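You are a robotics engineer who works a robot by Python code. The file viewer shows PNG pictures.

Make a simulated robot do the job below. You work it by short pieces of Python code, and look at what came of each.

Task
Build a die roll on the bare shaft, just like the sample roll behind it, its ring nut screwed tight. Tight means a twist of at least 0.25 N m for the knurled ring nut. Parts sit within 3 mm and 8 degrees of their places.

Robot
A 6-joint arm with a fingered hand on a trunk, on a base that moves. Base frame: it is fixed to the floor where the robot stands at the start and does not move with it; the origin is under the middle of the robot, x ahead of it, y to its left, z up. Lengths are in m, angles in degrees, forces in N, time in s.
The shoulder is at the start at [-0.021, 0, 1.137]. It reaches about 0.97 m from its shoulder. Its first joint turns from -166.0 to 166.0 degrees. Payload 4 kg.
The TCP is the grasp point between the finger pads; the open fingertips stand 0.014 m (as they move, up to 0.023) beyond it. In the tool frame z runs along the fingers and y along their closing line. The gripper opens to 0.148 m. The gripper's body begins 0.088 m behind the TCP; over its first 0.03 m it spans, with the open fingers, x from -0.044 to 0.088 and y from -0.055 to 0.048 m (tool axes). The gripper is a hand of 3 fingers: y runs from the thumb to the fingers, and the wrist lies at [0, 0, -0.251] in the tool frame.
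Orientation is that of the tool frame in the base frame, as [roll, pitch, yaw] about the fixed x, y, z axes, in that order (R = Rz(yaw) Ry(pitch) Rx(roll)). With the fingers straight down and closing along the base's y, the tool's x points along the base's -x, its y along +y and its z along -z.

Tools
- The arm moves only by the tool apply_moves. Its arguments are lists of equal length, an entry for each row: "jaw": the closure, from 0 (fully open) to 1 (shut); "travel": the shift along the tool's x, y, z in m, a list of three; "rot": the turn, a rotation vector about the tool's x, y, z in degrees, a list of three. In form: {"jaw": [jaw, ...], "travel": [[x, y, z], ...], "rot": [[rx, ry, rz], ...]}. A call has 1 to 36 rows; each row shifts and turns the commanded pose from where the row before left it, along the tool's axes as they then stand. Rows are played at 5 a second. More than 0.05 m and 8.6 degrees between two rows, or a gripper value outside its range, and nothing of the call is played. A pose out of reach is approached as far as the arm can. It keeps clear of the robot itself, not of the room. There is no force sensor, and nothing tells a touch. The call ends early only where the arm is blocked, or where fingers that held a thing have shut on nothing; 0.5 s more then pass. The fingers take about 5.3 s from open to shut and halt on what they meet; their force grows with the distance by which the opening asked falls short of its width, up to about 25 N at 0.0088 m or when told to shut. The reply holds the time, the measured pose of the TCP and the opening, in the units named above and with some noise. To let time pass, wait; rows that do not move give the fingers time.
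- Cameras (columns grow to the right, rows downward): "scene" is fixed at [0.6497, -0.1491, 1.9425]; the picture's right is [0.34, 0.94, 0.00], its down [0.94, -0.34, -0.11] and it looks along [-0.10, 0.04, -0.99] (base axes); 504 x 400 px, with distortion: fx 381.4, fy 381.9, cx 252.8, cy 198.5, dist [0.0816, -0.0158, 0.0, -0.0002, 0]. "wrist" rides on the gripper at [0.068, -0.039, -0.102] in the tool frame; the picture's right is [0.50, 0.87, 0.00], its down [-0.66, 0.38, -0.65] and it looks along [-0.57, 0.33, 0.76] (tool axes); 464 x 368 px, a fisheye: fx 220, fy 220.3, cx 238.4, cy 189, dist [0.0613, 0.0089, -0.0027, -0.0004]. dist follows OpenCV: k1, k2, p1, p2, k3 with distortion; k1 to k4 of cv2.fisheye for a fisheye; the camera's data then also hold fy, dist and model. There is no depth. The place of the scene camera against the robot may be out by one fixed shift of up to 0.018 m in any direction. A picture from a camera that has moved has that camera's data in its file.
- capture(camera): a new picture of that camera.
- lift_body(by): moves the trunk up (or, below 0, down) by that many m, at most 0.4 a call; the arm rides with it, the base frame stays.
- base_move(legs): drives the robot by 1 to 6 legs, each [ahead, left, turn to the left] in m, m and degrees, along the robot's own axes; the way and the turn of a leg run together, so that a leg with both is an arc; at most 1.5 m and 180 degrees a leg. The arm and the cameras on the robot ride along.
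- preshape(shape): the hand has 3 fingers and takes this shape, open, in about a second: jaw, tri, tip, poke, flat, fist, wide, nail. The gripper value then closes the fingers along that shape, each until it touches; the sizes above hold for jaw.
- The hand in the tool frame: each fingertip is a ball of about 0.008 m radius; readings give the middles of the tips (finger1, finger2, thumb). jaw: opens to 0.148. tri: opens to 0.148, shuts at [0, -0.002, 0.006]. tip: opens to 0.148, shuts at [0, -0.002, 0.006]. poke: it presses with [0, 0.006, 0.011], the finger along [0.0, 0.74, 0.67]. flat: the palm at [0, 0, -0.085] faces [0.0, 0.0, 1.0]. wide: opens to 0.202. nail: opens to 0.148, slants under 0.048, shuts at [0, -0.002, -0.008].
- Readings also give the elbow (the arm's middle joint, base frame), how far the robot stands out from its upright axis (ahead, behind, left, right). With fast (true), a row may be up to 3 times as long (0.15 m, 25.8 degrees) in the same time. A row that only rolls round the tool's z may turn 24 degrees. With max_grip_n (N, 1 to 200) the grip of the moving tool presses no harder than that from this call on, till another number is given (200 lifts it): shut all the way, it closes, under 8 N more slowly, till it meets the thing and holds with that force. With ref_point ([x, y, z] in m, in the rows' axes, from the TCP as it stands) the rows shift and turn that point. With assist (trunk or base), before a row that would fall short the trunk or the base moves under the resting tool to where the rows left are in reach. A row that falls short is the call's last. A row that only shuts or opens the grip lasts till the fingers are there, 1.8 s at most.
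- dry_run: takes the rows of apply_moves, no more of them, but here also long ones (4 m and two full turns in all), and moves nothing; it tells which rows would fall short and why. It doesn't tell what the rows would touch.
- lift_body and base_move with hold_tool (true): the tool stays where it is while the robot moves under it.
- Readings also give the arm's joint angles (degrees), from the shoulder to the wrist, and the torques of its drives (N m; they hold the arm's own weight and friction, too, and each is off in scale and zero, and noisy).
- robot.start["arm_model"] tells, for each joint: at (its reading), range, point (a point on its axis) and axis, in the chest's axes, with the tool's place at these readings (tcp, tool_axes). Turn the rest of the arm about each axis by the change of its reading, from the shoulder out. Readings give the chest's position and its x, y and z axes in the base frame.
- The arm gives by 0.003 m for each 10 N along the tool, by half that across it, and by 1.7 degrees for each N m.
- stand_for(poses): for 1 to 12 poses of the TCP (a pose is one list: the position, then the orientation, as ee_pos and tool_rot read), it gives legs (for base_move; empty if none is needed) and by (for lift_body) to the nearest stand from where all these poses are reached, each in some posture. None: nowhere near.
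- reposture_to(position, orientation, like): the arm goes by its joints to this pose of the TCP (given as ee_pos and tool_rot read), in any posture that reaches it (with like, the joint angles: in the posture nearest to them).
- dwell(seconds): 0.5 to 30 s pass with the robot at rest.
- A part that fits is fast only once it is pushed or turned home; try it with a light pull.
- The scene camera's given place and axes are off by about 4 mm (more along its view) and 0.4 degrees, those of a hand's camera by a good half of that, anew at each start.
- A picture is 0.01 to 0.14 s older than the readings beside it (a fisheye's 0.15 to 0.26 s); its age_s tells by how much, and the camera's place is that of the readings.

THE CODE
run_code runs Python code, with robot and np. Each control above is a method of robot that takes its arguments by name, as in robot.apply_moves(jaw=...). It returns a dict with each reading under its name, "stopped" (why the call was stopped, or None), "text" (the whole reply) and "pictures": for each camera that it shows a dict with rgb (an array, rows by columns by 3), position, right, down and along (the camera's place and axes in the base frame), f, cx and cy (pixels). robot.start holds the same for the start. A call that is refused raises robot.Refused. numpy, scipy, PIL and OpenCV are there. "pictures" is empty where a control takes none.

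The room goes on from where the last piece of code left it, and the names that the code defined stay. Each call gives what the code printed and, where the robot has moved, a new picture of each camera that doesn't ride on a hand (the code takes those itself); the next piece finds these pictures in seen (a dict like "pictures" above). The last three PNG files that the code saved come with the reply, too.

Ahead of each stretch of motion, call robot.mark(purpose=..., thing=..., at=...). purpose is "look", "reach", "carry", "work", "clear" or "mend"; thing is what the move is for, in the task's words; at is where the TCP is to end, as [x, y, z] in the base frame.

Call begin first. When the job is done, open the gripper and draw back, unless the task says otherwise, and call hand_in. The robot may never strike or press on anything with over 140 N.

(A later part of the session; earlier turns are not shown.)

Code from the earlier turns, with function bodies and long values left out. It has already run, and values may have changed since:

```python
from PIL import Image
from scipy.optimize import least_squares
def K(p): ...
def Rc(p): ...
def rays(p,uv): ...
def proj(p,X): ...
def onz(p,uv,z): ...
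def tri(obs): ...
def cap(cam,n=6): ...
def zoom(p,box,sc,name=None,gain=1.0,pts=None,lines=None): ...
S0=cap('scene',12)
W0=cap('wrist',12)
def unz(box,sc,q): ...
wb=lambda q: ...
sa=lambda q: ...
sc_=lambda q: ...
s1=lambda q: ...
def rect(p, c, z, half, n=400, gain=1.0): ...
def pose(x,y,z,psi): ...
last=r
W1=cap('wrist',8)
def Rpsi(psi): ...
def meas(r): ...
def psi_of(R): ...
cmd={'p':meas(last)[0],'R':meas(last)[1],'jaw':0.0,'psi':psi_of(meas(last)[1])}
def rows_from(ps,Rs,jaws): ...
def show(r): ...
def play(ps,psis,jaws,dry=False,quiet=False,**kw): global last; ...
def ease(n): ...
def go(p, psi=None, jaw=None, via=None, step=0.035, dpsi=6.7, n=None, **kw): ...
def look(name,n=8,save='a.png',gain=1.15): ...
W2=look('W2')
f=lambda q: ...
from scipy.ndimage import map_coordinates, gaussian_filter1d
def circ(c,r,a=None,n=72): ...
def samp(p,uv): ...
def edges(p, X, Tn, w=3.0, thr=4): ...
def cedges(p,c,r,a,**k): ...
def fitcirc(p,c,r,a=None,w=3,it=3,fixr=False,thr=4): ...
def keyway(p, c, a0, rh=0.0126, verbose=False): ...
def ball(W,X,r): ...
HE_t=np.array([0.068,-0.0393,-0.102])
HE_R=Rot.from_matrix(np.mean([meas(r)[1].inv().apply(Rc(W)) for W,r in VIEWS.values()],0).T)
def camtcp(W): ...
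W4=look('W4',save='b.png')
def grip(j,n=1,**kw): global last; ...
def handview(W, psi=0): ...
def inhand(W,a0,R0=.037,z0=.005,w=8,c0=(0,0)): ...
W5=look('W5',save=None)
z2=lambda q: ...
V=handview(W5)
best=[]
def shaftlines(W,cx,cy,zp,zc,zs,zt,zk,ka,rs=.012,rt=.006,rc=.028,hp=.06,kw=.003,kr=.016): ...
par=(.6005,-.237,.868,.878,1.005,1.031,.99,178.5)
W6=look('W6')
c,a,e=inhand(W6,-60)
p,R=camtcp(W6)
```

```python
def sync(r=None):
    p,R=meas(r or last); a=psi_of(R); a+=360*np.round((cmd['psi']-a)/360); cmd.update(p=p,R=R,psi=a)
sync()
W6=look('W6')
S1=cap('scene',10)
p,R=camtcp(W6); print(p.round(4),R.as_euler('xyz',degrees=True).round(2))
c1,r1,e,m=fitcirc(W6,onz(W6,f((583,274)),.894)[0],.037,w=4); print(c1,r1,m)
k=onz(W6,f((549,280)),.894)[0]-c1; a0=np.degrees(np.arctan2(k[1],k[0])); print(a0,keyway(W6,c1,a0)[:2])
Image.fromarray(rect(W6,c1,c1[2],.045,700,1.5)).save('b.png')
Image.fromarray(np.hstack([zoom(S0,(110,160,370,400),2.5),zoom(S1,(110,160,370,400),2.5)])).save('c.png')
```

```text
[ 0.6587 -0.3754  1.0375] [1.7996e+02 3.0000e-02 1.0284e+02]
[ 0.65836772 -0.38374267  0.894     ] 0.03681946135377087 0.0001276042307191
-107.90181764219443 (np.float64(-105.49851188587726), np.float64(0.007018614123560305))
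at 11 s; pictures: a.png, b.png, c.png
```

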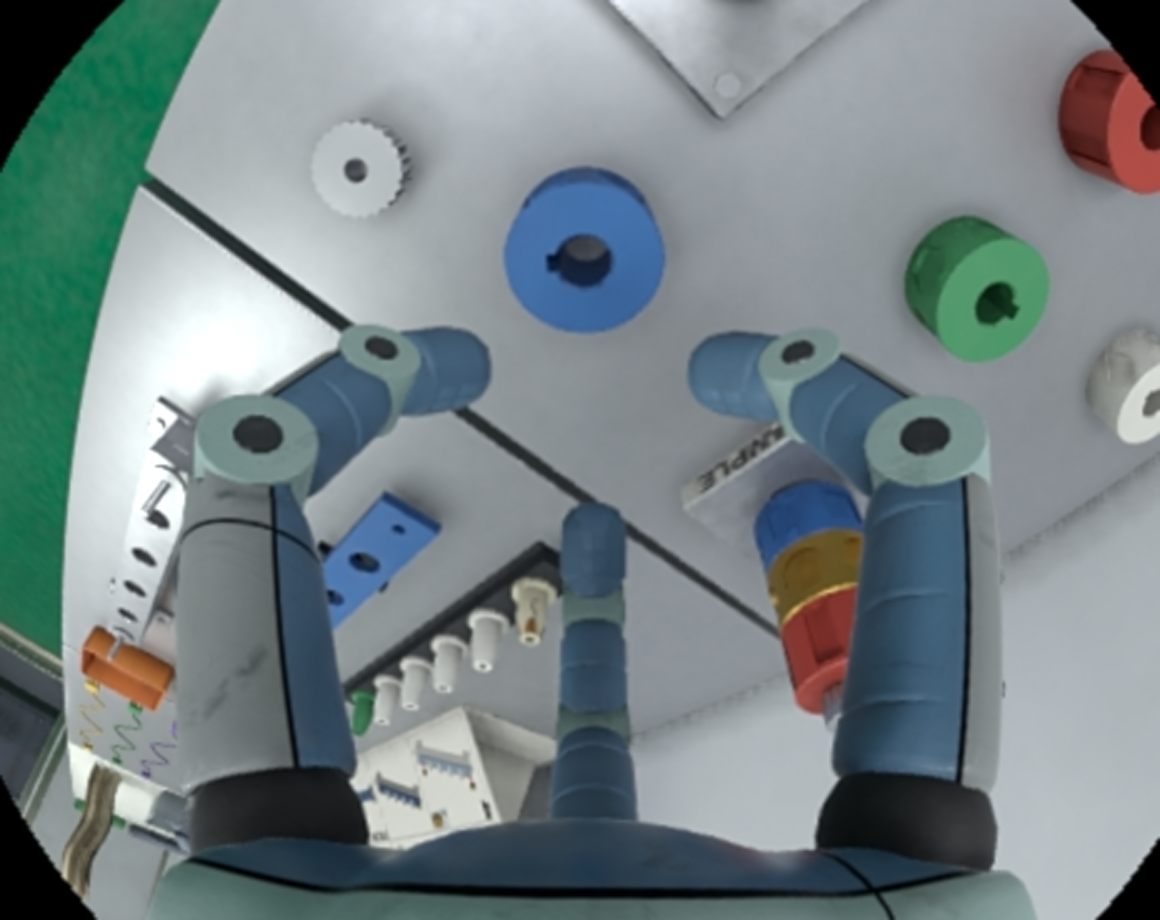

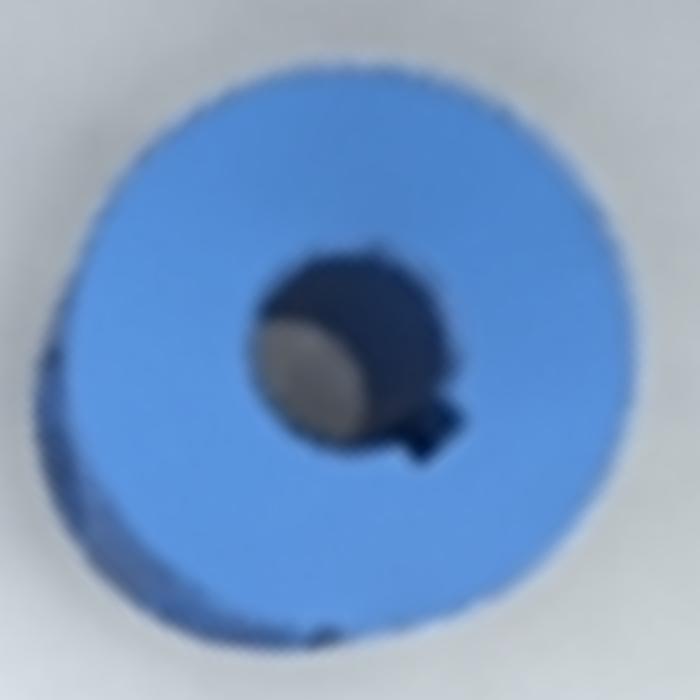

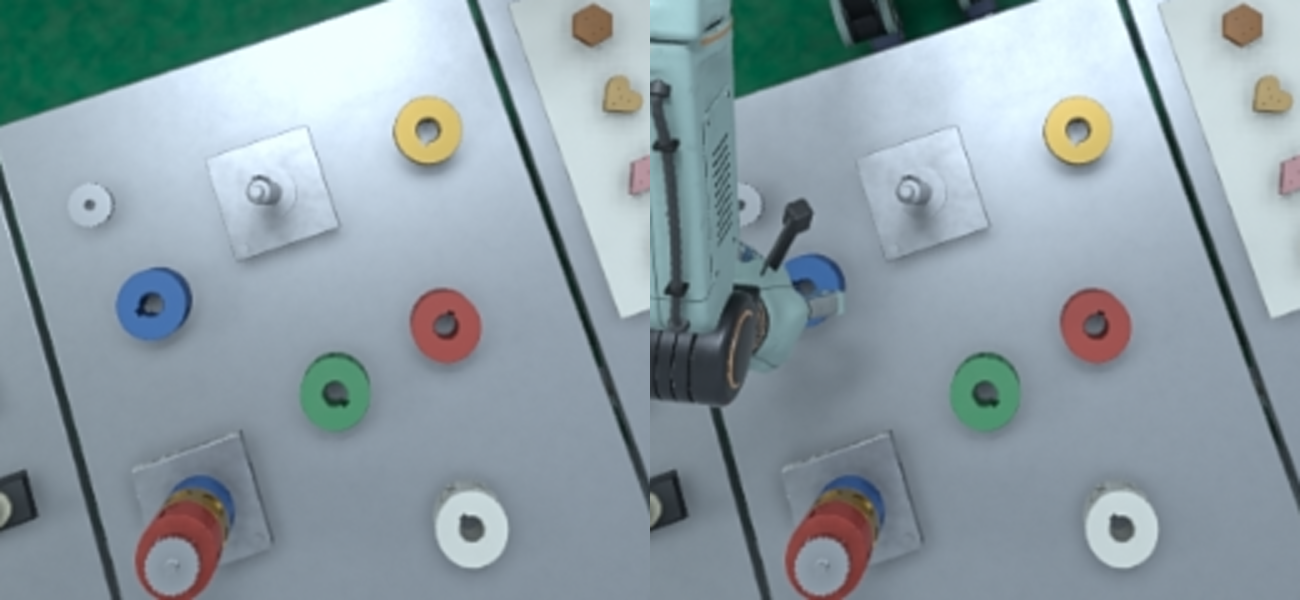

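```python
print(keyway(W6,c1,-135)[:2])
robot.mark(purpose='mend',thing='blue die ring',at=[0.6587,-0.3842,0.880])
r=robot.preshape(shape='tri'); last=r; cmd['jaw']=0.0; show(r)
r=go([0.6587,-0.3842,0.881],psi=-75,jaw=0.36,step=.03)
W7=look('W7',save='a.png')
p,R=camtcp(W7); print(p.round(4),R.as_euler('xyz',degrees=True).round(2))
c,a,e=inhand(W7,-60,z0=.013)
```

```text
(np.float64(-134.30623289342918), np.float64(0.008283039820753483))
t 12.3 pos [ 0.6589 -0.3744  1.0397] psi -77.2 rot [179.9, 0.1, 102.8] w 0.1398 stopped None | meas-cmd mm [0.1 0.  0. ]
   q [24.7, 21.3, 0.0, 96.5, 3.4, 56.0, -39.2] tau [-0.05, -18.19, -0.28, -5.76, 0.08, -0.03, 0.04] tips [[0.0697, 0.04, 0.0062], [-0.0707, 0.0395, 0.0058], [0.0002, -0.0813, 0.0062]] chest [0.1575, -0.1688, 1.141]
t 14.0 pos [ 0.656  -0.3852  0.8807] psi -75.1 rot [-179.9, -0.3, 104.9] w 0.1004 stopped None | meas-cmd mm [-2.7 -1.  -0.3]
   q [24.9, 36.5, 0.0, 100.6, 4.8, 37.0, -43.5] tau [0.3, -21.04, -0.2, -4.19, 0.06, -0.09, 0.03] tips [[0.048, 0.0283, 0.0055], [-0.05, 0.0288, 0.0053], [-0.0003, -0.0562, 0.0062]] chest [0.1574, -0.1688, 1.141]
[ 0.6569 -0.3854  0.8796] [-1.7987e+02 -1.7000e-01  1.0494e+02]
in hand (psi=0 axes) mm [-0.83  1.18 13.14] res 0.1 tilt [-0.51 -0.43] hole [-1.18  0.85 13.14] 12.6 keyway -57.78 8.6
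at 14 s; pictures: scene, a.png
```

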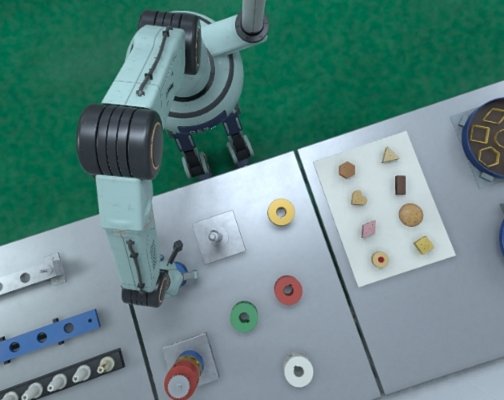

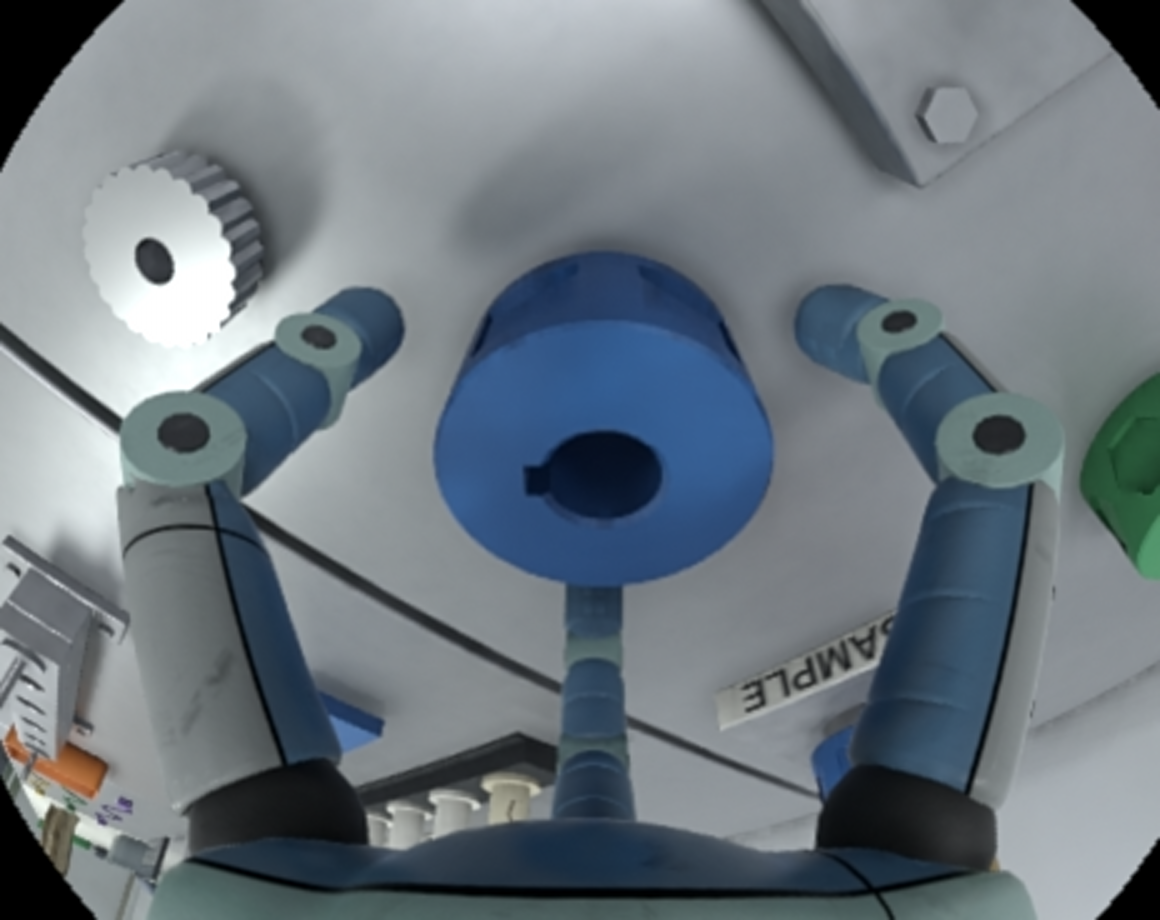

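```python
r=grip(1.0,max_grip_n=14)
W8=look('W8',save=None,n=3); c,a,e=inhand(W8,-60,z0=.013)
A=zoom(W8,(120,80,360,260),4,None,1.4)
robot.mark(purpose='carry',thing='blue die ring',at=[0.610,-0.295,1.082])
r=go(cmd['p']+[0,0,.012],n=3)
W9=look('W9',save=None,n=3); c,a,e=inhand(W9,-60,z0=.013)
Image.fromarray(np.vstack([A,zoom(W9,(120,80,360,260),4,None,1.4,pts=e)])).save('a.png')
```

```text
t 16.1 pos [ 0.6561 -0.3851  0.8806] psi -75.1 rot [-179.9, -0.2, 104.9] w 0.0671 stopped None | meas-cmd mm [-2.6 -0.9 -0.4]
   q [24.9, 36.5, 0.0, 100.7, 4.8, 36.9, -43.5] tau [0.34, -21.81, 0.19, -4.84, 0.09, -0.03, 0.04] tips [[0.0379, 0.0211, 0.0058], [-0.0358, 0.0211, 0.0059], [0.0005, -0.0398, 0.005]] chest [0.1575, -0.1688, 1.141]
in hand (psi=0 axes) mm [-1.37  0.41 13.53] res 0.08 tilt [-0.38 -0.31] hole [-1.68  0.13 13.53] 12.6 keyway -58.97 8.53
t 17.0 pos [ 0.6577 -0.3832  0.8936] psi -75.2 rot [-180.0, -0.2, 104.8] w 0.0671 stopped None | meas-cmd mm [-1.   1.   0.6]
   q [24.9, 35.2, 0.0, 100.7, 4.7, 38.2, -43.2] tau [0.95, -20.58, -0.27, -5.43, 0.07, 0.02, -0.01] tips [[0.0379, 0.0211, 0.0058], [-0.0358, 0.0211, 0.0059], [0.0005, -0.0398, 0.005]] chest [0.1575, -0.1688, 1.141]
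in hand (psi=0 axes) mm [-1.15  0.7  13.45] res 0.08 tilt [-0.35 -0.17] hole [-1.52  0.41 13.45] 12.58 keyway -58.57 8.33
at 17 s; pictures: scene, a.png
```

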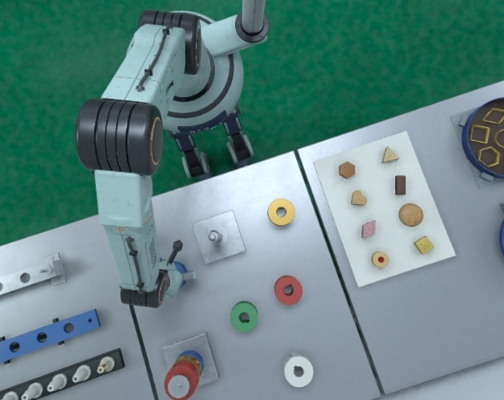

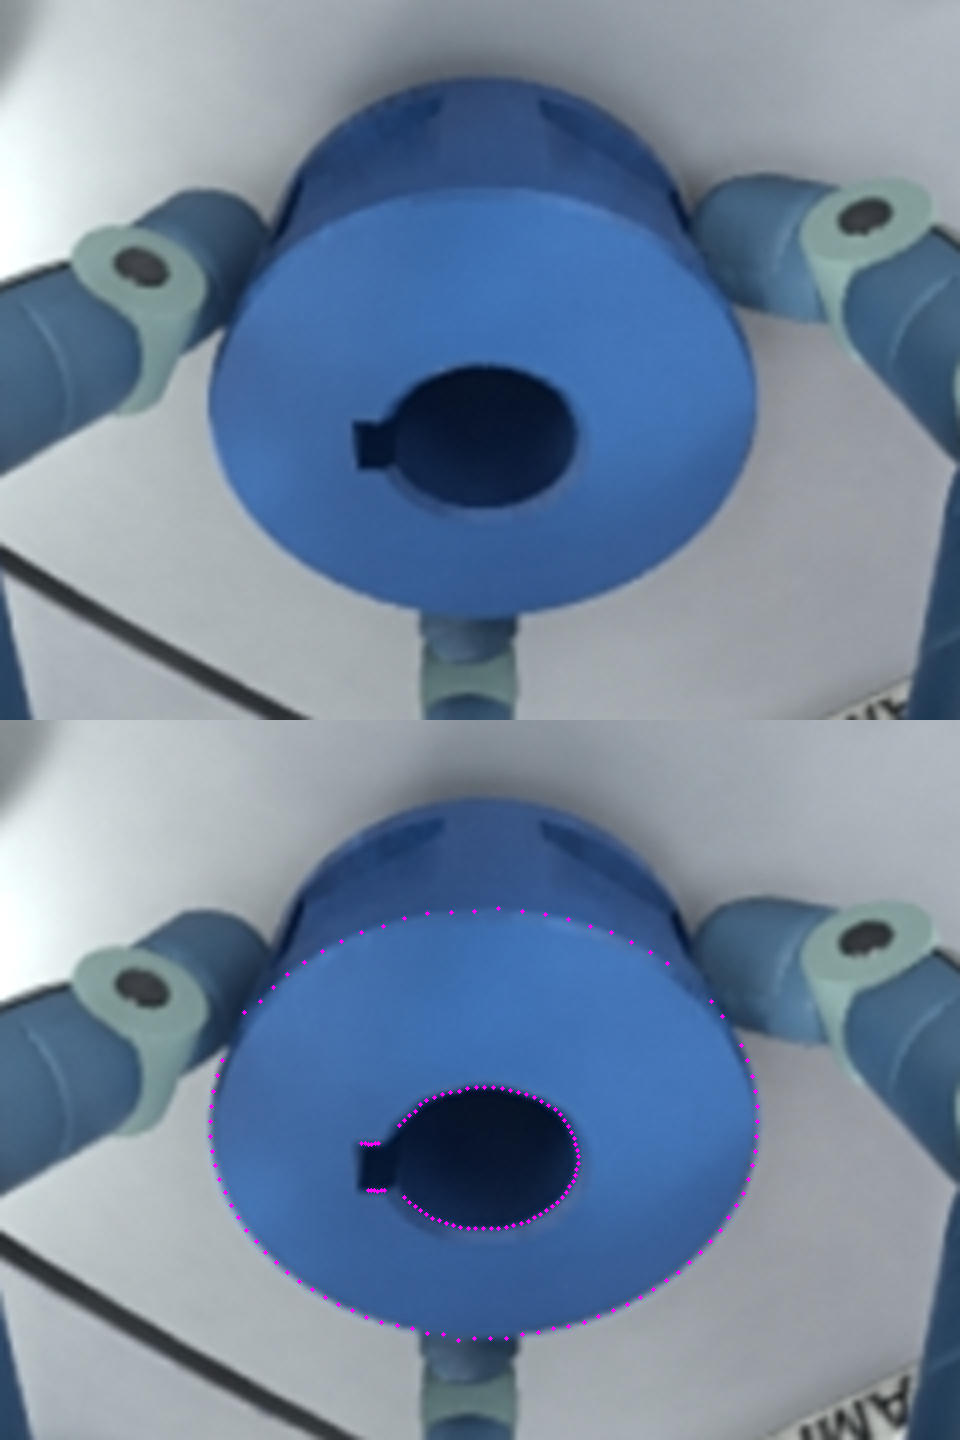

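```python
r=go([0.657,-0.382,0.95],psi=-100,step=.015,dpsi=6)
W10=look('W10',save=None,n=3); c2,a2,e=inhand(W10,-60,z0=.013)
if r['stopped'] is None and abs(c2[2]-c[2])<.001:
    r=go([0.610,-0.295,1.082],psi=-123.5,via=[[0.655,-0.378,1.02],[0.648,-0.365,1.082]],step=.022)
    W11=look('W11'); c,a,e=inhand(W11,-60,z0=.013)
    p,R=camtcp(W11); print(p.round(4),R.as_euler('xyz',degrees=True).round(2))
```

```text
t 18.5 pos [ 0.6558 -0.3819  0.9499] psi -99.8 rot [-179.9, 0.0, 80.2] w 0.0669 stopped None | meas-cmd mm [-1.2  0.1 -0.1]
   q [25.1, 29.0, 0.0, 100.5, 4.1, 44.4, -18.0] tau [0.42, -20.55, 0.19, -6.15, 0.09, 0.05, 0.03] tips [[0.0365, 0.0217, 0.0063], [-0.0367, 0.0211, 0.0059], [0.0005, -0.0398, 0.005]] chest [0.1576, -0.1689, 1.141]
in hand (psi=0 axes) mm [-0.86  0.93 13.41] res 0.08 tilt [-0.28 -0.01] hole [-1.27  0.72 13.41] 12.59 keyway -58.06 8.59
t 20.6 pos [ 0.6092 -0.2944  1.0826] psi -123.6 rot [179.8, -0.1, 56.4] w 0.0669 stopped None | meas-cmd mm [-0.8  0.6  0.6]
   q [17.9, 8.0, 0.0, 108.5, 2.5, 56.8, 14.5] tau [0.51, -14.08, -0.17, -6.66, 0.16, 0.05, 0.03] tips [[0.0365, 0.0217, 0.0063], [-0.0367, 0.0211, 0.0059], [0.0005, -0.0398, 0.005]] chest [0.1574, -0.1687, 1.1409]
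in hand (psi=0 axes) mm [-0.8   1.   13.38] res 0.09 tilt [-0.3  -0.11] hole [-1.2   0.77 13.38] 12.63 keyway -58.12 8.7
[ 0.6093 -0.2966  1.0822] [ 1.7994e+02 -3.0000e-02  5.6460e+01]
at 21 s; pictures: scene, a.png
```

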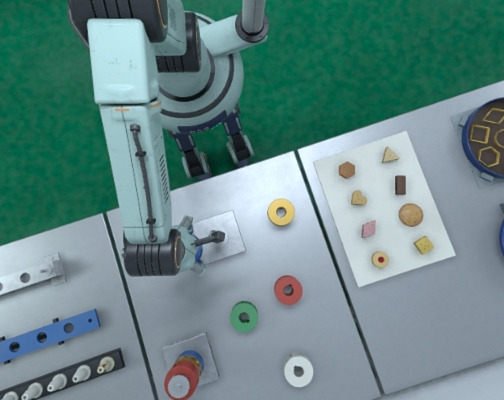

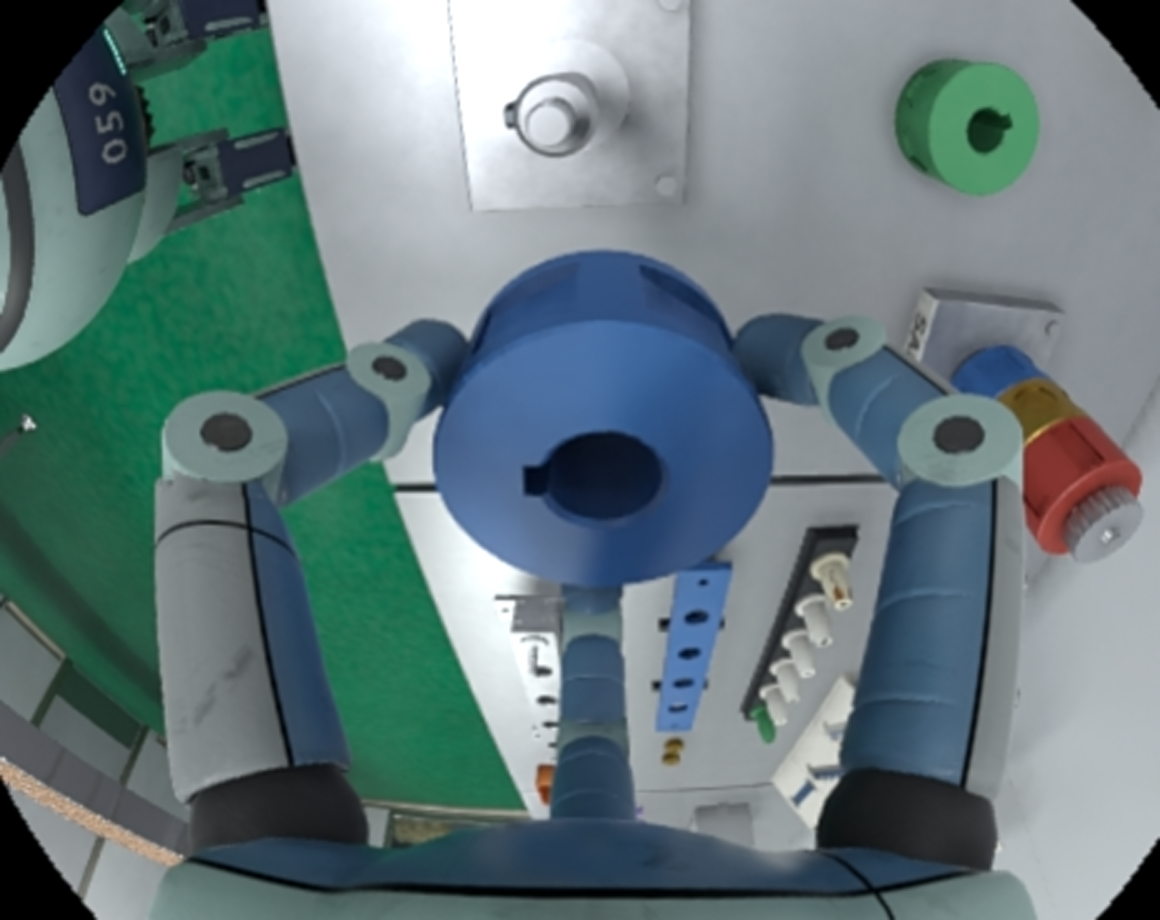

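```python
zoom(W11,(190,10,265,75),14,'a.png',1.0)
cs,rs,es,m=fitcirc(W11,onz(W11,f((555,117)),1.007)[0],.0115,w=3); print(cs,rs,m)
ct,rt,et,m=fitcirc(W11,onz(W11,f((548,124)),1.033)[0],.006,w=2); print(ct,rt,m)
Image.fromarray(np.hstack([rect(W11,cs,1.007,.02,600),rect(W11,cs,.996,.02,600)])).save('b.png')
print(onz(W11,[f((471,210)),f((684,203))],.868).round(4))
print(tri([(W11,proj(W11,cs)[0]),(W2,z2((503,722)))]),tri([(W11,proj(W11,ct)[0]),(W2,z2((517,857)))]))
def line_dir(W,A,B,z):
    A=np.r_[A,z];B=np.r_[B,z]; X=np.linspace(A,B,30); t=(B-A)/np.linalg.norm(B-A)
    e,ok=edges(W,X,np.tile(t,(30,1)),w=4); Y=onz(W,e[ok],z)[:,:2]; u,s_,vt=np.linalg.svd(Y-Y.mean(0)); d=vt[0]*np.sign(vt[0]@t[:2]); return Y.mean(0).round(4),np.degrees(np.arctan2(d[1],d[0])).round(2),(s_[1]/np.sqrt(len(Y))).round(5)
for W in(W2,W11):
    print(line_dir(W,(.540,-.285),(.542,-.2),.868),line_dir(W,(.659,-.29),(.662,-.2),.868),line_dir(W,(.55,-.295),(.65,-.299),.868))
```

```text
[ 0.60099857 -0.23259765  1.007     ] 0.011566029759009515 0.00014936407535848413
[ 0.60005121 -0.23231085  1.033     ] 0.006019523510833044 0.00020285811852061584
[[ 0.5383 -0.2894  0.868 ]
 [ 0.6588 -0.2938  0.868 ]]
(array([ 0.60198082, -0.23438882,  1.00219504]), [array([1.9, 1.7]), array([ 2. , -0.4])]) (array([ 0.60165813, -0.23457268,  1.03036599]), [array([3.1, 2.8]), array([ 3.3, -0.6])])
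(array([ 0.544 , -0.2425]), np.float64(88.43), np.float64(0.00016)) (array([ 0.6603, -0.2454]), np.float64(91.7), np.float64(0.00208)) (array([ 0.6   , -0.2967]), np.float64(-1.72), np.float64(0.00023))
(array([ 0.541 , -0.2425]), np.float64(87.84), np.float64(0.00018)) (array([ 0.66  , -0.2437]), np.float64(87.57), np.float64(0.00021)) (array([ 0.5906, -0.292 ]), np.float64(-2.34), np.float64(0.00048))
at 21 s; pictures: a.png, b.png
```

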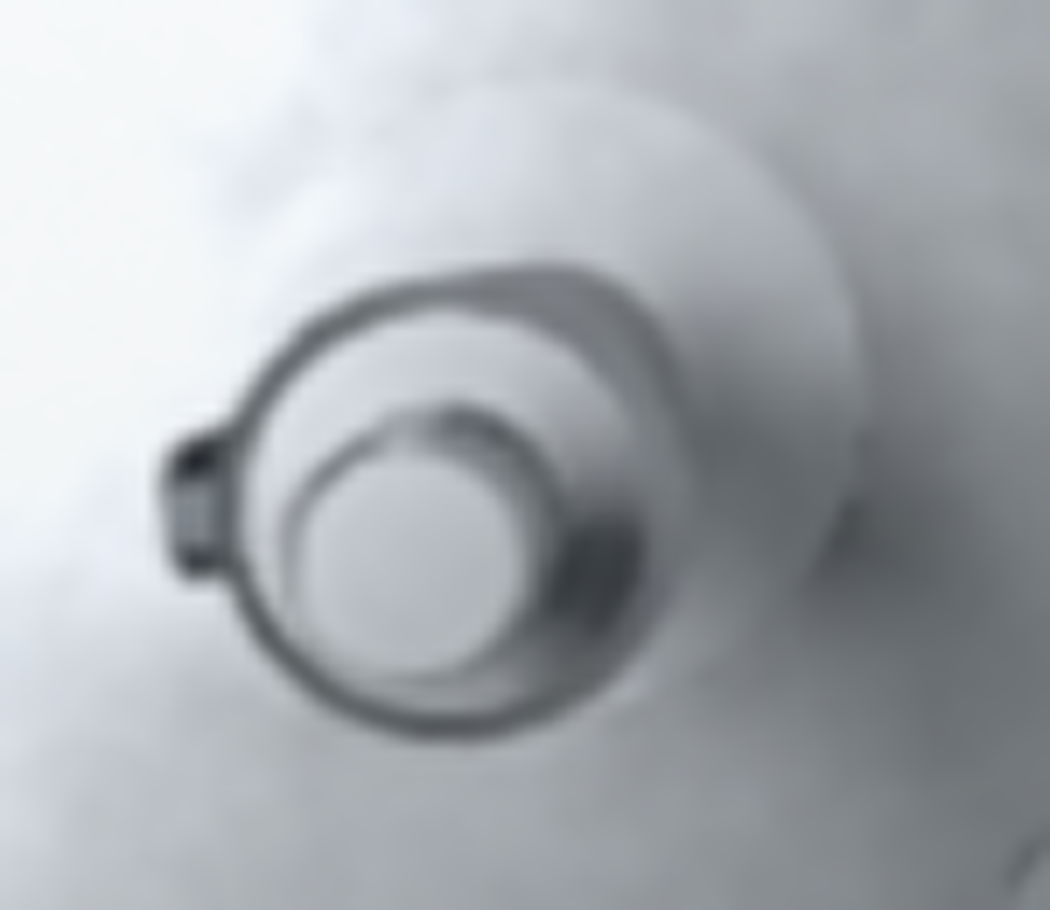

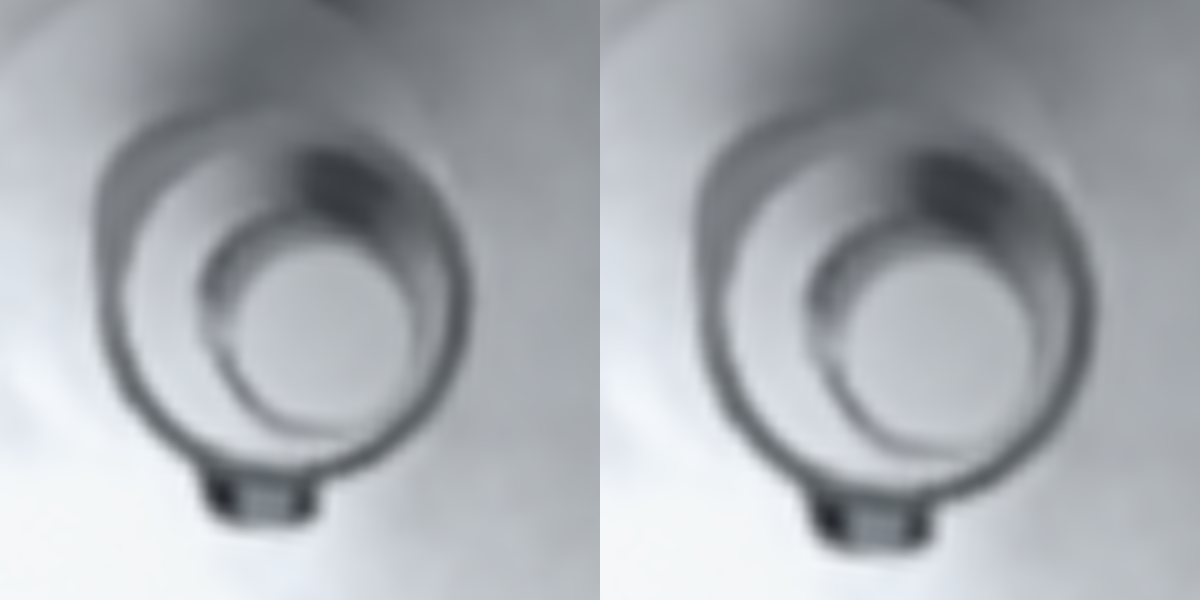

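```python
def radial(p,c,a,r0,r1,sign,sm=3):
    rr=np.linspace(r0,r1,81); out=[]
    for t in np.radians(a):
        X=np.c_[c[0]+rr*np.cos(t),c[1]+rr*np.sin(t),np.full(81,c[2])]
        I=samp(p,proj(p,X)).mean(-1); g=sign*gaussian_filter1d(I,sm,order=1); i=g.argmax()
        if 2<i<78: out.append(X[i])
    return np.array(out)
def cfit(X,r=None):
    s=least_squares(lambda v:np.hypot(X[:,0]-v[0],X[:,1]-v[1])-(r or v[2]),[*X[:,:2].mean(0),np.std(X[:,0])*1.4],loss='soft_l1',f_scale=1e-4,x_scale=1e-3); return s.x,np.median(np.abs(s.fun))
c0=np.array([.6004,-.2319,1.007])
print('face',cfit(radial(W11,c0,np.arange(30,290,5),.009,.0128,-1)))
print('outer',cfit(radial(W11,c0-[0,0,.002],np.r_[100:150:4,200:290:4],.011,.0145,1)))
print('stud',cfit(radial(W11,c0+[0,0,.026],np.r_[-70:190:6],.0045,.0078,-1)))
print('collar',cfit(radial(W11,[.6,-.232,.882],np.r_[-40:70:4],.024,.031,-1),.0275))
for zk in(.990,.996,1.0):
    yy=np.linspace(-.008,.008,161); X=np.c_[np.full(161,.6004-.0142),-.232+yy,np.full(161,zk)]
    g=gaussian_filter1d(samp(W11,proj(W11,X)).mean(-1),3,order=1); lo=yy[:70][g[:70].argmin()]; hi=yy[100:][g[100:].argmax()]; print(zk,-.232+(lo+hi)/2,hi-lo)
A=zoom(W2,(220,50,285,125),12,None,1.2,lines=shaftlines(W2,.6022,-.2370,.868,.882,1.006,1.034,.995,177.5,rs=.0124,kw=.0037,kr=.0162)[1:])
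B=zoom(W11,(195,5,260,80),12,None,1.0,lines=shaftlines(W11,.6003,-.2320,.868,.882,1.006,1.034,.995,177.5,rs=.0124,kw=.0037,kr=.0162)[1:])
Image.fromarray(np.hstack([A,B])).save('a.png')
```

```text
face (array([ 0.60080011, -0.23168536,  0.01081164]), np.float64(3.802672509561726e-05))
outer (array([ 0.60093285, -0.23169547,  0.01264619]), np.float64(3.1527586144530426e-05))
stud (array([ 0.60060972, -0.23217057,  0.00545393]), np.float64(0.00017306487961711928))
collar (array([ 0.60189785, -0.23122451,  0.00735156]), np.float64(0.00011618841422281027))
0.99 -0.23115000000000002 0.0087
0.996 -0.23075 0.0081
1.0 -0.2306 0.0076
at 21 s; pictures: a.png
```

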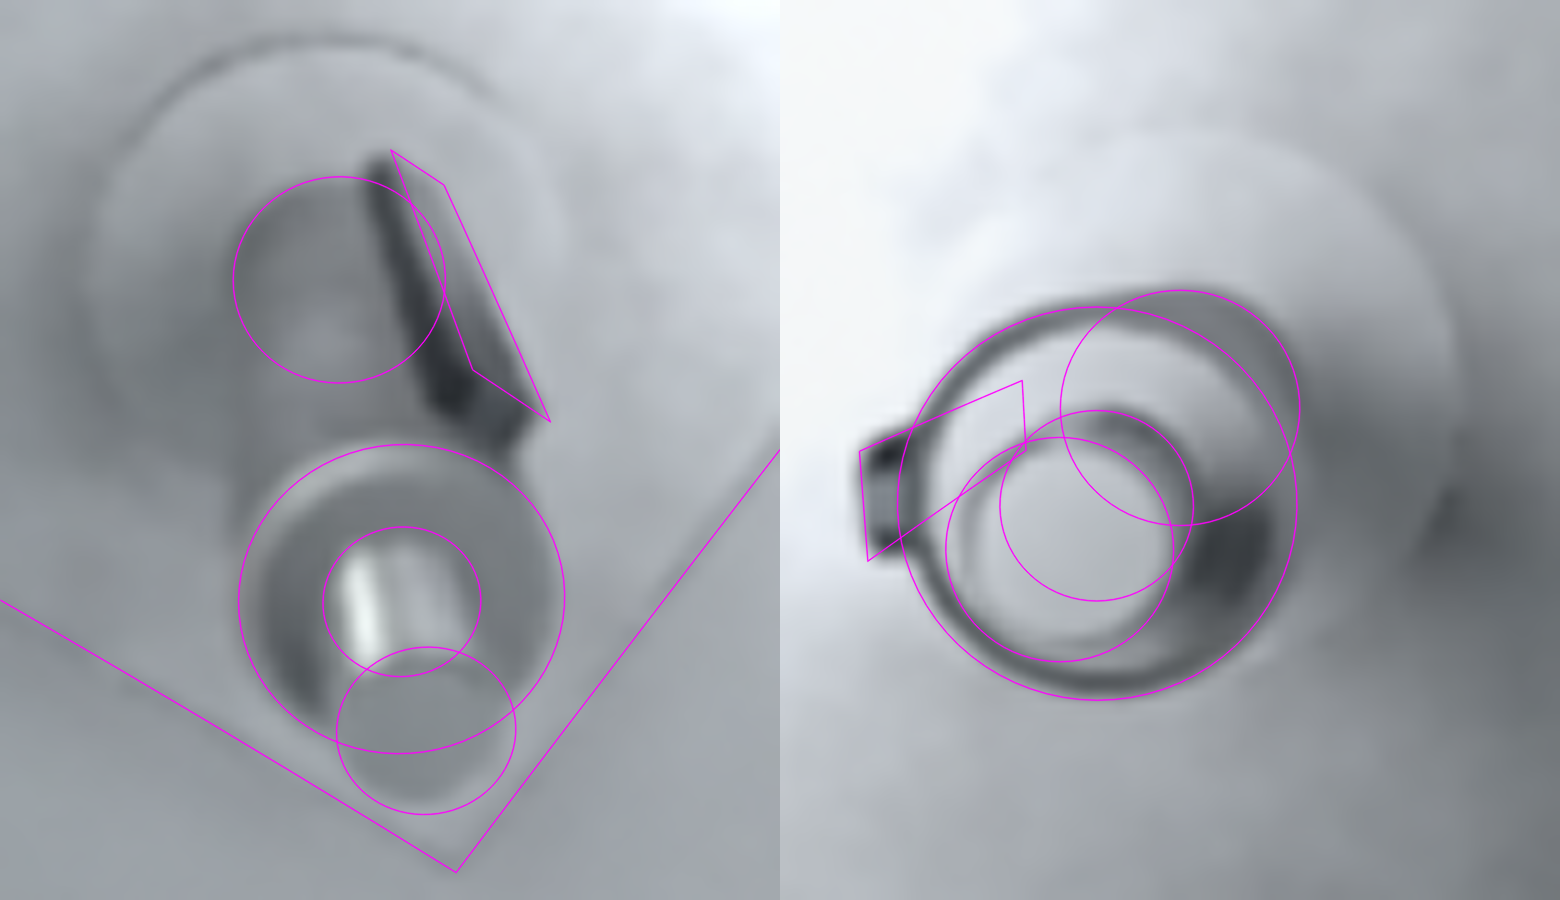

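```python
_kw=keyway
def keyway(p,c,a0,**k): return _kw(p,np.array(c)+[0,0,.00105],a0,**k)
print(inhand(W11,-61,z0=.013)[1])
SH=np.array([.6008,-.2317])
robot.mark(purpose='carry',thing='blue die ring',at=[0.6002,-0.2308,0.955])
r=go([0.6002,-0.2308,1.039],psi=-121,via=[[0.6002,-0.2308,1.084],[0.6002,-0.2308,1.080],[0.6002,-0.2308,1.075]],step=.012)
W12=look('W12'); c,a,e=inhand(W12,-61,z0=.013)
p,R=camtcp(W12); print(p.round(4),R.as_euler('xyz',degrees=True).round(2))
zoom(W12,(200,160,280,220),14,'b.png',2.0,lines=[proj(W12,circ([*SH,1.033],.006))])
for W in(W11,W12):
    print(line_dir(W,(.5405,-.255),(.5425,-.2),.868),line_dir(W,(.6595,-.255),(.662,-.2),.868))
```

```text
in hand (psi=0 axes) mm [-0.8   1.   13.38] res 0.09 tilt [-0.3  -0.11] hole [-1.2   0.77 13.38] 12.62 keyway -61.74 8.56
-61.73685132936342
t 22.7 pos [ 0.6008 -0.2335  1.0393] psi -121.0 rot [179.9, -0.2, 59.0] w 0.0669 stopped None | meas-cmd mm [ 0.6 -2.7  0.3]
   q [9.4, 8.3, 0.0, 116.2, 1.6, 48.7, 20.8] tau [-0.34, -14.84, -0.19, -6.02, 0.09, -0.09, 0.06] tips [[0.0365, 0.0217, 0.0063], [-0.0367, 0.0211, 0.0059], [0.0004, -0.0402, 0.0052]] chest [0.1576, -0.1689, 1.141]
in hand (psi=0 axes) mm [-0.59  1.23 13.31] res 0.06 tilt [-0.26  0.02] hole [-1.01  1.02 13.31] 12.61 keyway -62.36 8.51
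[ 0.601  -0.2333  1.0381] [-1.7996e+02 -1.4000e-01  5.8870e+01]
(array([ 0.5416, -0.2275]), np.float64(88.05), np.float64(0.00018)) (array([ 0.6607, -0.2275]), np.float64(88.02), np.float64(0.00014))
(array([ 0.5442, -0.2275]), np.float64(88.27), np.float64(0.00018)) (array([ 0.6636, -0.2278]), np.float64(89.22), np.float64(0.00027))
at 23 s; pictures: scene, a.png, b.png
```

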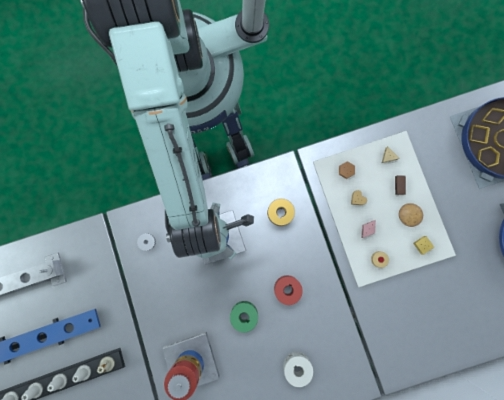

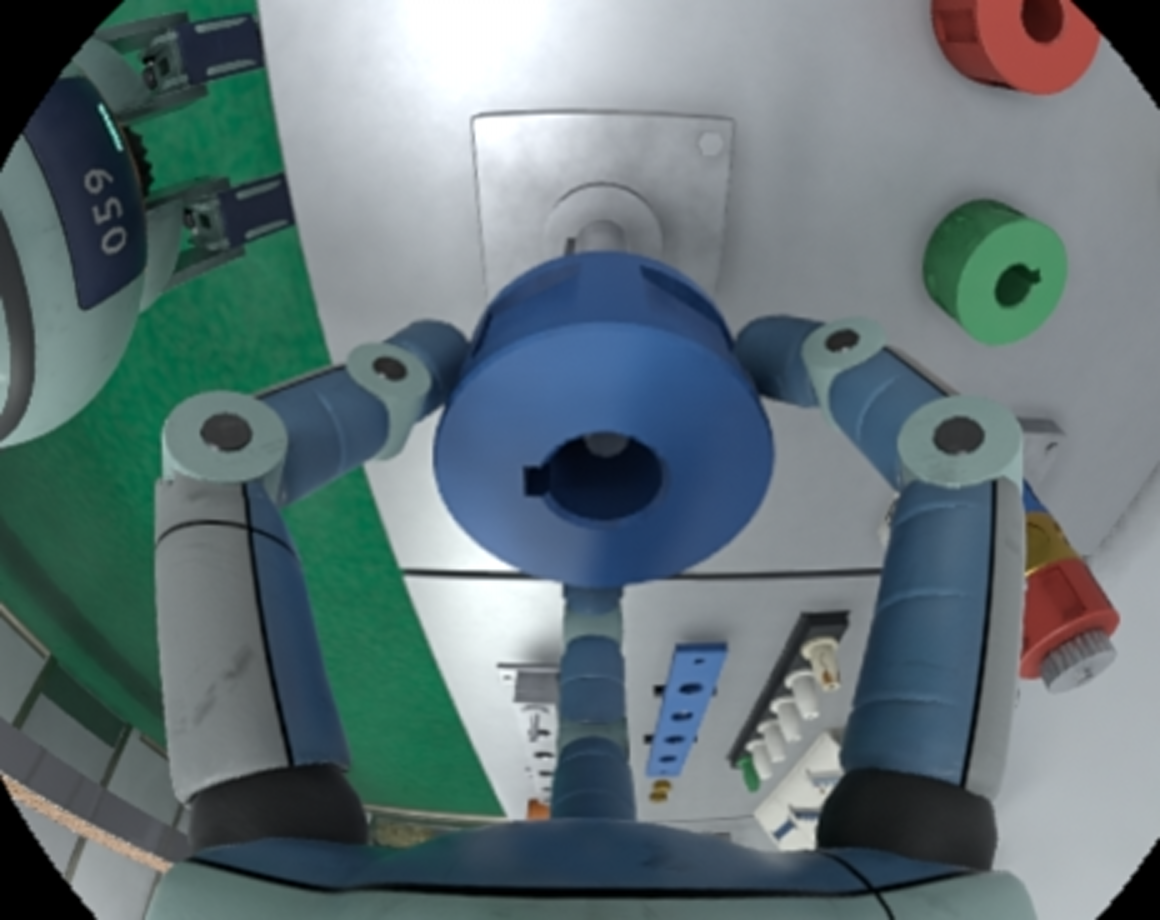

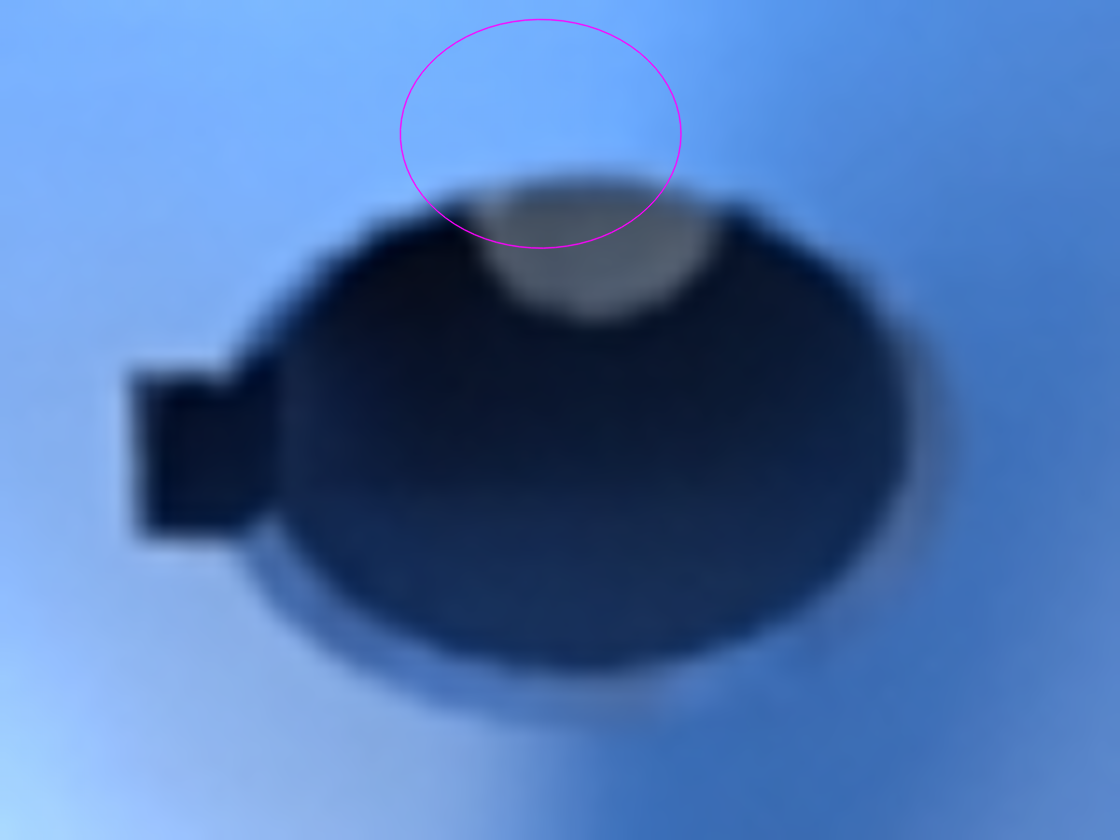

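```python
def plate(W,c0,z=.868,ang=-2.0,vis=None):
    # fit centre, angle and half size of the base plate from its three visible edges
    v=np.array([c0[0],c0[1],ang,.0597])
    for it in range(3):
        d=np.array([np.cos(np.radians(v[2])),np.sin(np.radians(v[2])),0]); n=np.array([-d[1],d[0],0]); o=np.array([v[0],v[1],z]); obs=[]
        for k,(N,T,lo,hi) in enumerate([(-d,n,-.02,.052),(d,n,-.02,.052),(n,d,-.052,.052)]):
            if vis: lo,hi=vis[k]
            X=o+v[3]*N+np.linspace(lo,hi,30)[:,None]*T; e,ok=edges(W,X,np.tile(T,(30,1)),w=5 if it==0 else 2); obs.append(onz(W,e[ok],z)[:,:2])
        def res(v):
            d=np.array([np.cos(np.radians(v[2])),np.sin(np.radians(v[2]))]); n=np.array([-d[1],d[0]])
            return np.concatenate([(Y-v[:2])@N-v[3] for Y,N in zip(obs,(-d,d,n))])
        s=least_squares(res,v,loss='soft_l1',f_scale=2e-4,x_scale=[1e-3,1e-3,1,1e-3]); v=s.x
    return v
def h2w(W,c):
    p,R=camtcp(W); return p+(R*Rpsi(0).inv()).apply(c)
print('plate',plate(W12,[.6035,-.235]).round(4))
print('ring top',h2w(W12,c).round(4),'bottom',h2w(W12,c-[0,0,.04]).round(4))
print('collar',cfit(radial(W12,[.6035,-.235,.882],np.r_[0:150:4],.023,.031,-1)))
for z in(1.031,1.033,1.035):
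    c0=onz(W12,unz((200,160),14,(597,215)),z)[0]; print(z,cfit(radial(W12,c0,np.r_[190:351:6],.003,.008,-1)))
zoom(W12,(180,35,305,125),9,'a.png',1.1,lines=shaftlines(W12,.6033,-.2355,.868,.882,1.006,1.034,.995,178,rs=.0124,kw=.0037,kr=.0162))
```

```text
plate [ 0.6036 -0.235  -1.6046  0.0596]
ring top [ 0.6023 -0.2334  1.0514] bottom [ 0.6023 -0.2333  1.0114]
collar (array([ 0.60330966, -0.23499342,  0.02834961]), np.float64(0.00010960553697958973))
1.031 (array([ 0.60312873, -0.23812568,  0.00519355]), np.float64(9.601522763010711e-05))
1.033 (array([ 0.60311562, -0.2366291 ,  0.00507087]), np.float64(7.768397675453082e-05))
1.035 (array([ 0.60309824, -0.23506249,  0.00501386]), np.float64(8.599259068037528e-05))
at 23 s; pictures: a.png
```

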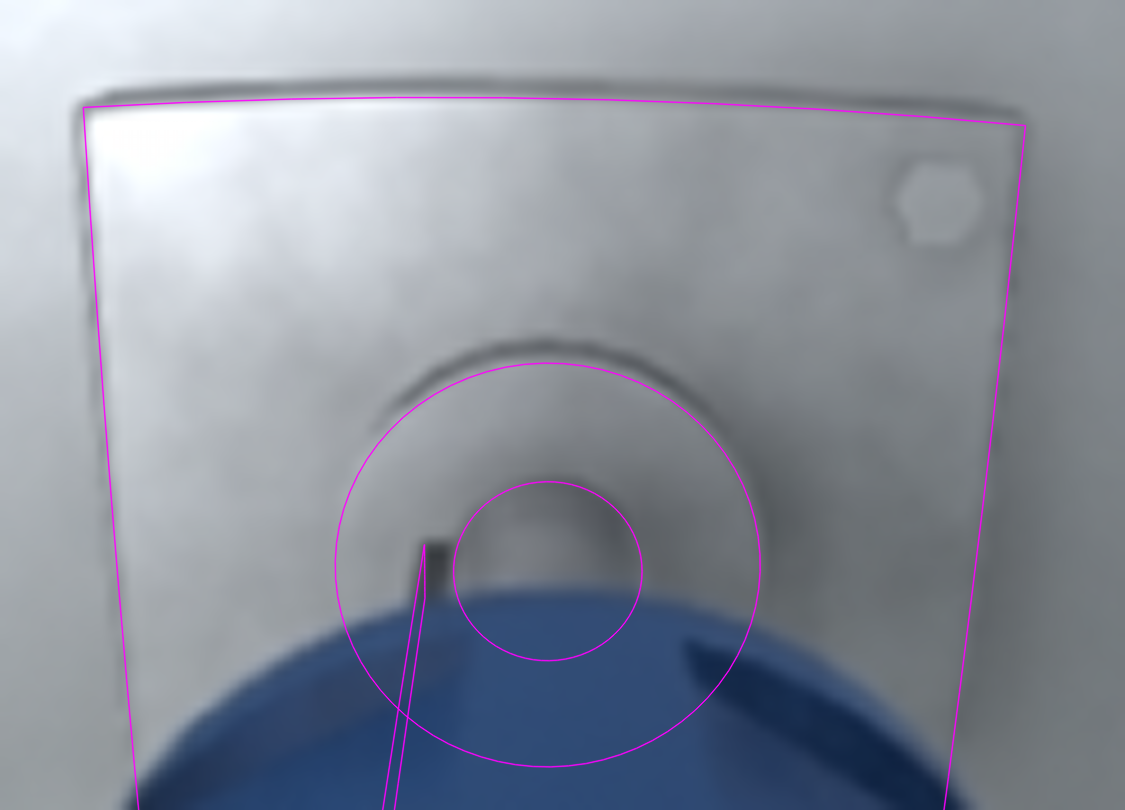

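```python
def check(name,a0=-61,z0=.013,save=True,R0=.037):
    W=look(name,save=None,n=4); c,a,e=inhand(W,a0,z0=z0,R0=R0); p,R=camtcp(W)
    print('   camtcp',p.round(4),R.as_euler('xyz',degrees=True).round(2),'ring top',h2w(W,c).round(4))
    if save: zoom(W,(120,30,360,260),4,'a.png',1.4)
    return W,c,a
play([[.6011,-.2327,1.038],[.6011,-.2327,1.036],[.6011,-.2327,1.033],[.6011,-.2327,1.030],[.6011,-.2327,1.027]],[-120]*5,[1]*5)
W13,c,a=check('W13'); print('plate',plate(W13,[.6035,-.235]).round(4))
print(cfit(radial(W13,[.6032,-.235,1.0345],np.r_[150:391:6],.003,.008,-1)))
```

```text
t 24.0 pos [ 0.6013 -0.233   1.0276] psi -120.2 rot [-179.8, -0.1, 59.8] w 0.0668 stopped None | meas-cmd mm [ 0.2 -0.3  0.6]
   q [9.5, 9.5, 0.0, 116.8, 1.7, 47.0, 19.6] tau [-0.25, -15.14, -0.22, -6.13, -0.04, -0.13, 0.03] tips [[0.0365, 0.0217, 0.0063], [-0.0371, 0.0213, 0.0056], [-0.0002, -0.0385, 0.0052]] chest [0.1575, -0.1688, 1.141]
in hand (psi=0 axes) mm [-0.42  1.79 12.93] res 0.1 tilt [0.11 0.37] hole [-0.83  1.65 12.93] 12.6 keyway -61.31 7.96
   camtcp [ 0.6004 -0.2333  1.0258] [-1.7985e+02 -8.0000e-02  5.9840e+01] ring top [ 0.6021 -0.2339  1.0387]
plate [ 0.6022 -0.2336 -1.3955  0.0594]
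(array([ 0.60205444, -0.23357069,  0.0052448 ]), np.float64(8.049001903287847e-05))
at 24 s; pictures: scene, a.png
```

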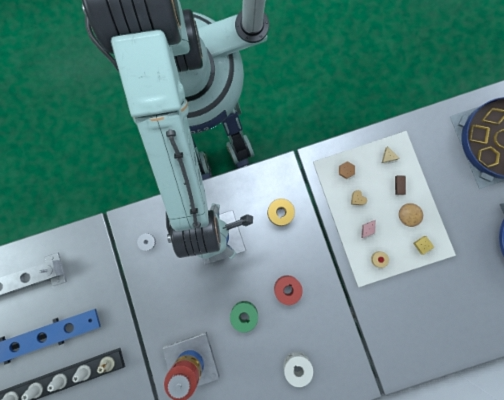

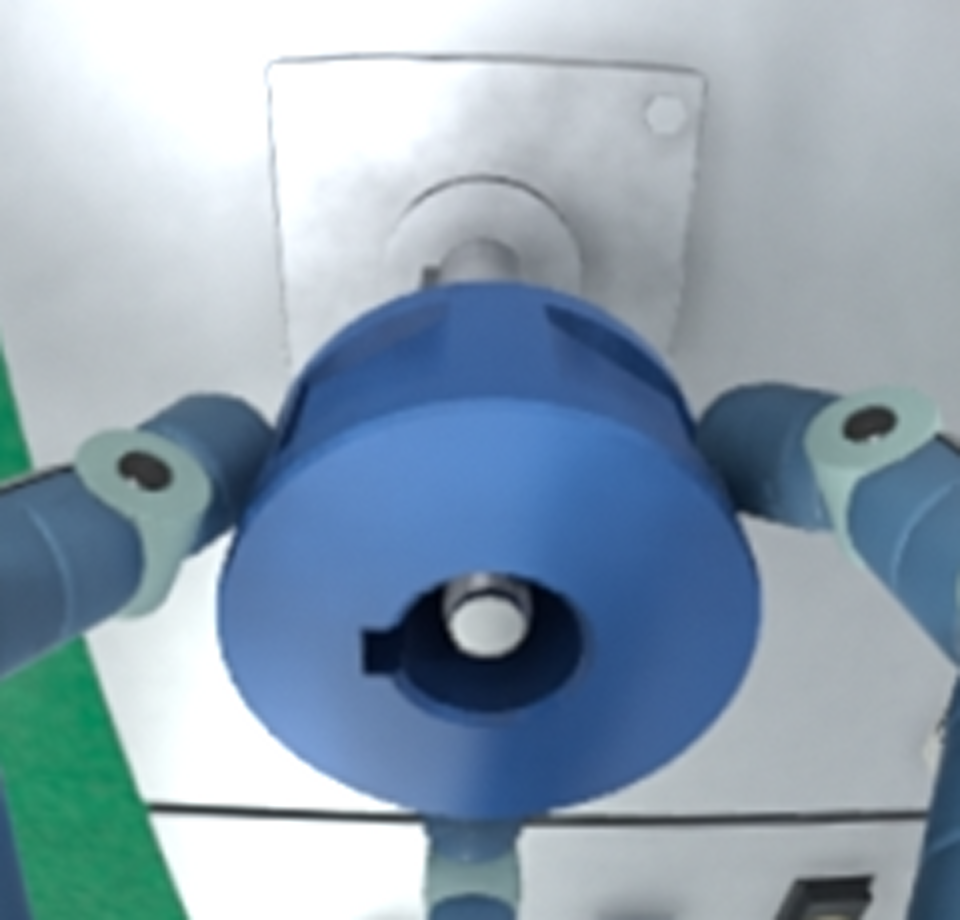

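```python
r=go([.6013,-.2329,1.013],n=4)
W14,c,a=check('W14'); print('plate',plate(W14,[.6025,-.234],vis=[(-.005,.052),(-.005,.052),(-.052,.052)]).round(4))
```

```text
t 25.1 pos [ 0.6014 -0.2335  1.0132] psi -120.2 rot [-179.8, -0.1, 59.8] w 0.0668 stopped None | meas-cmd mm [ 0.1 -0.6  0.2]
   q [9.5, 10.8, 0.0, 117.7, 1.8, 44.7, 19.5] tau [-0.12, -15.24, -0.02, -5.4, -0.01, -0.09, 0.07] tips [[0.0374, 0.0219, 0.0053], [-0.0366, 0.0207, 0.0058], [-0.0002, -0.0385, 0.0052]] chest [0.1576, -0.1688, 1.141]
in hand (psi=0 axes) mm [-0.62  1.76 12.95] res 0.1 tilt [0.12 0.43] hole [-1.07  1.51 12.95] 12.68 keyway -61.29 8.18
   camtcp [ 0.601  -0.2335  1.0126] [-1.7999e+02 -1.3000e-01  5.9880e+01] ring top [ 0.6028 -0.2339  1.0256]
plate [ 0.6034 -0.2341 -1.3581  0.0597]
at 25 s; pictures: scene, a.png
```

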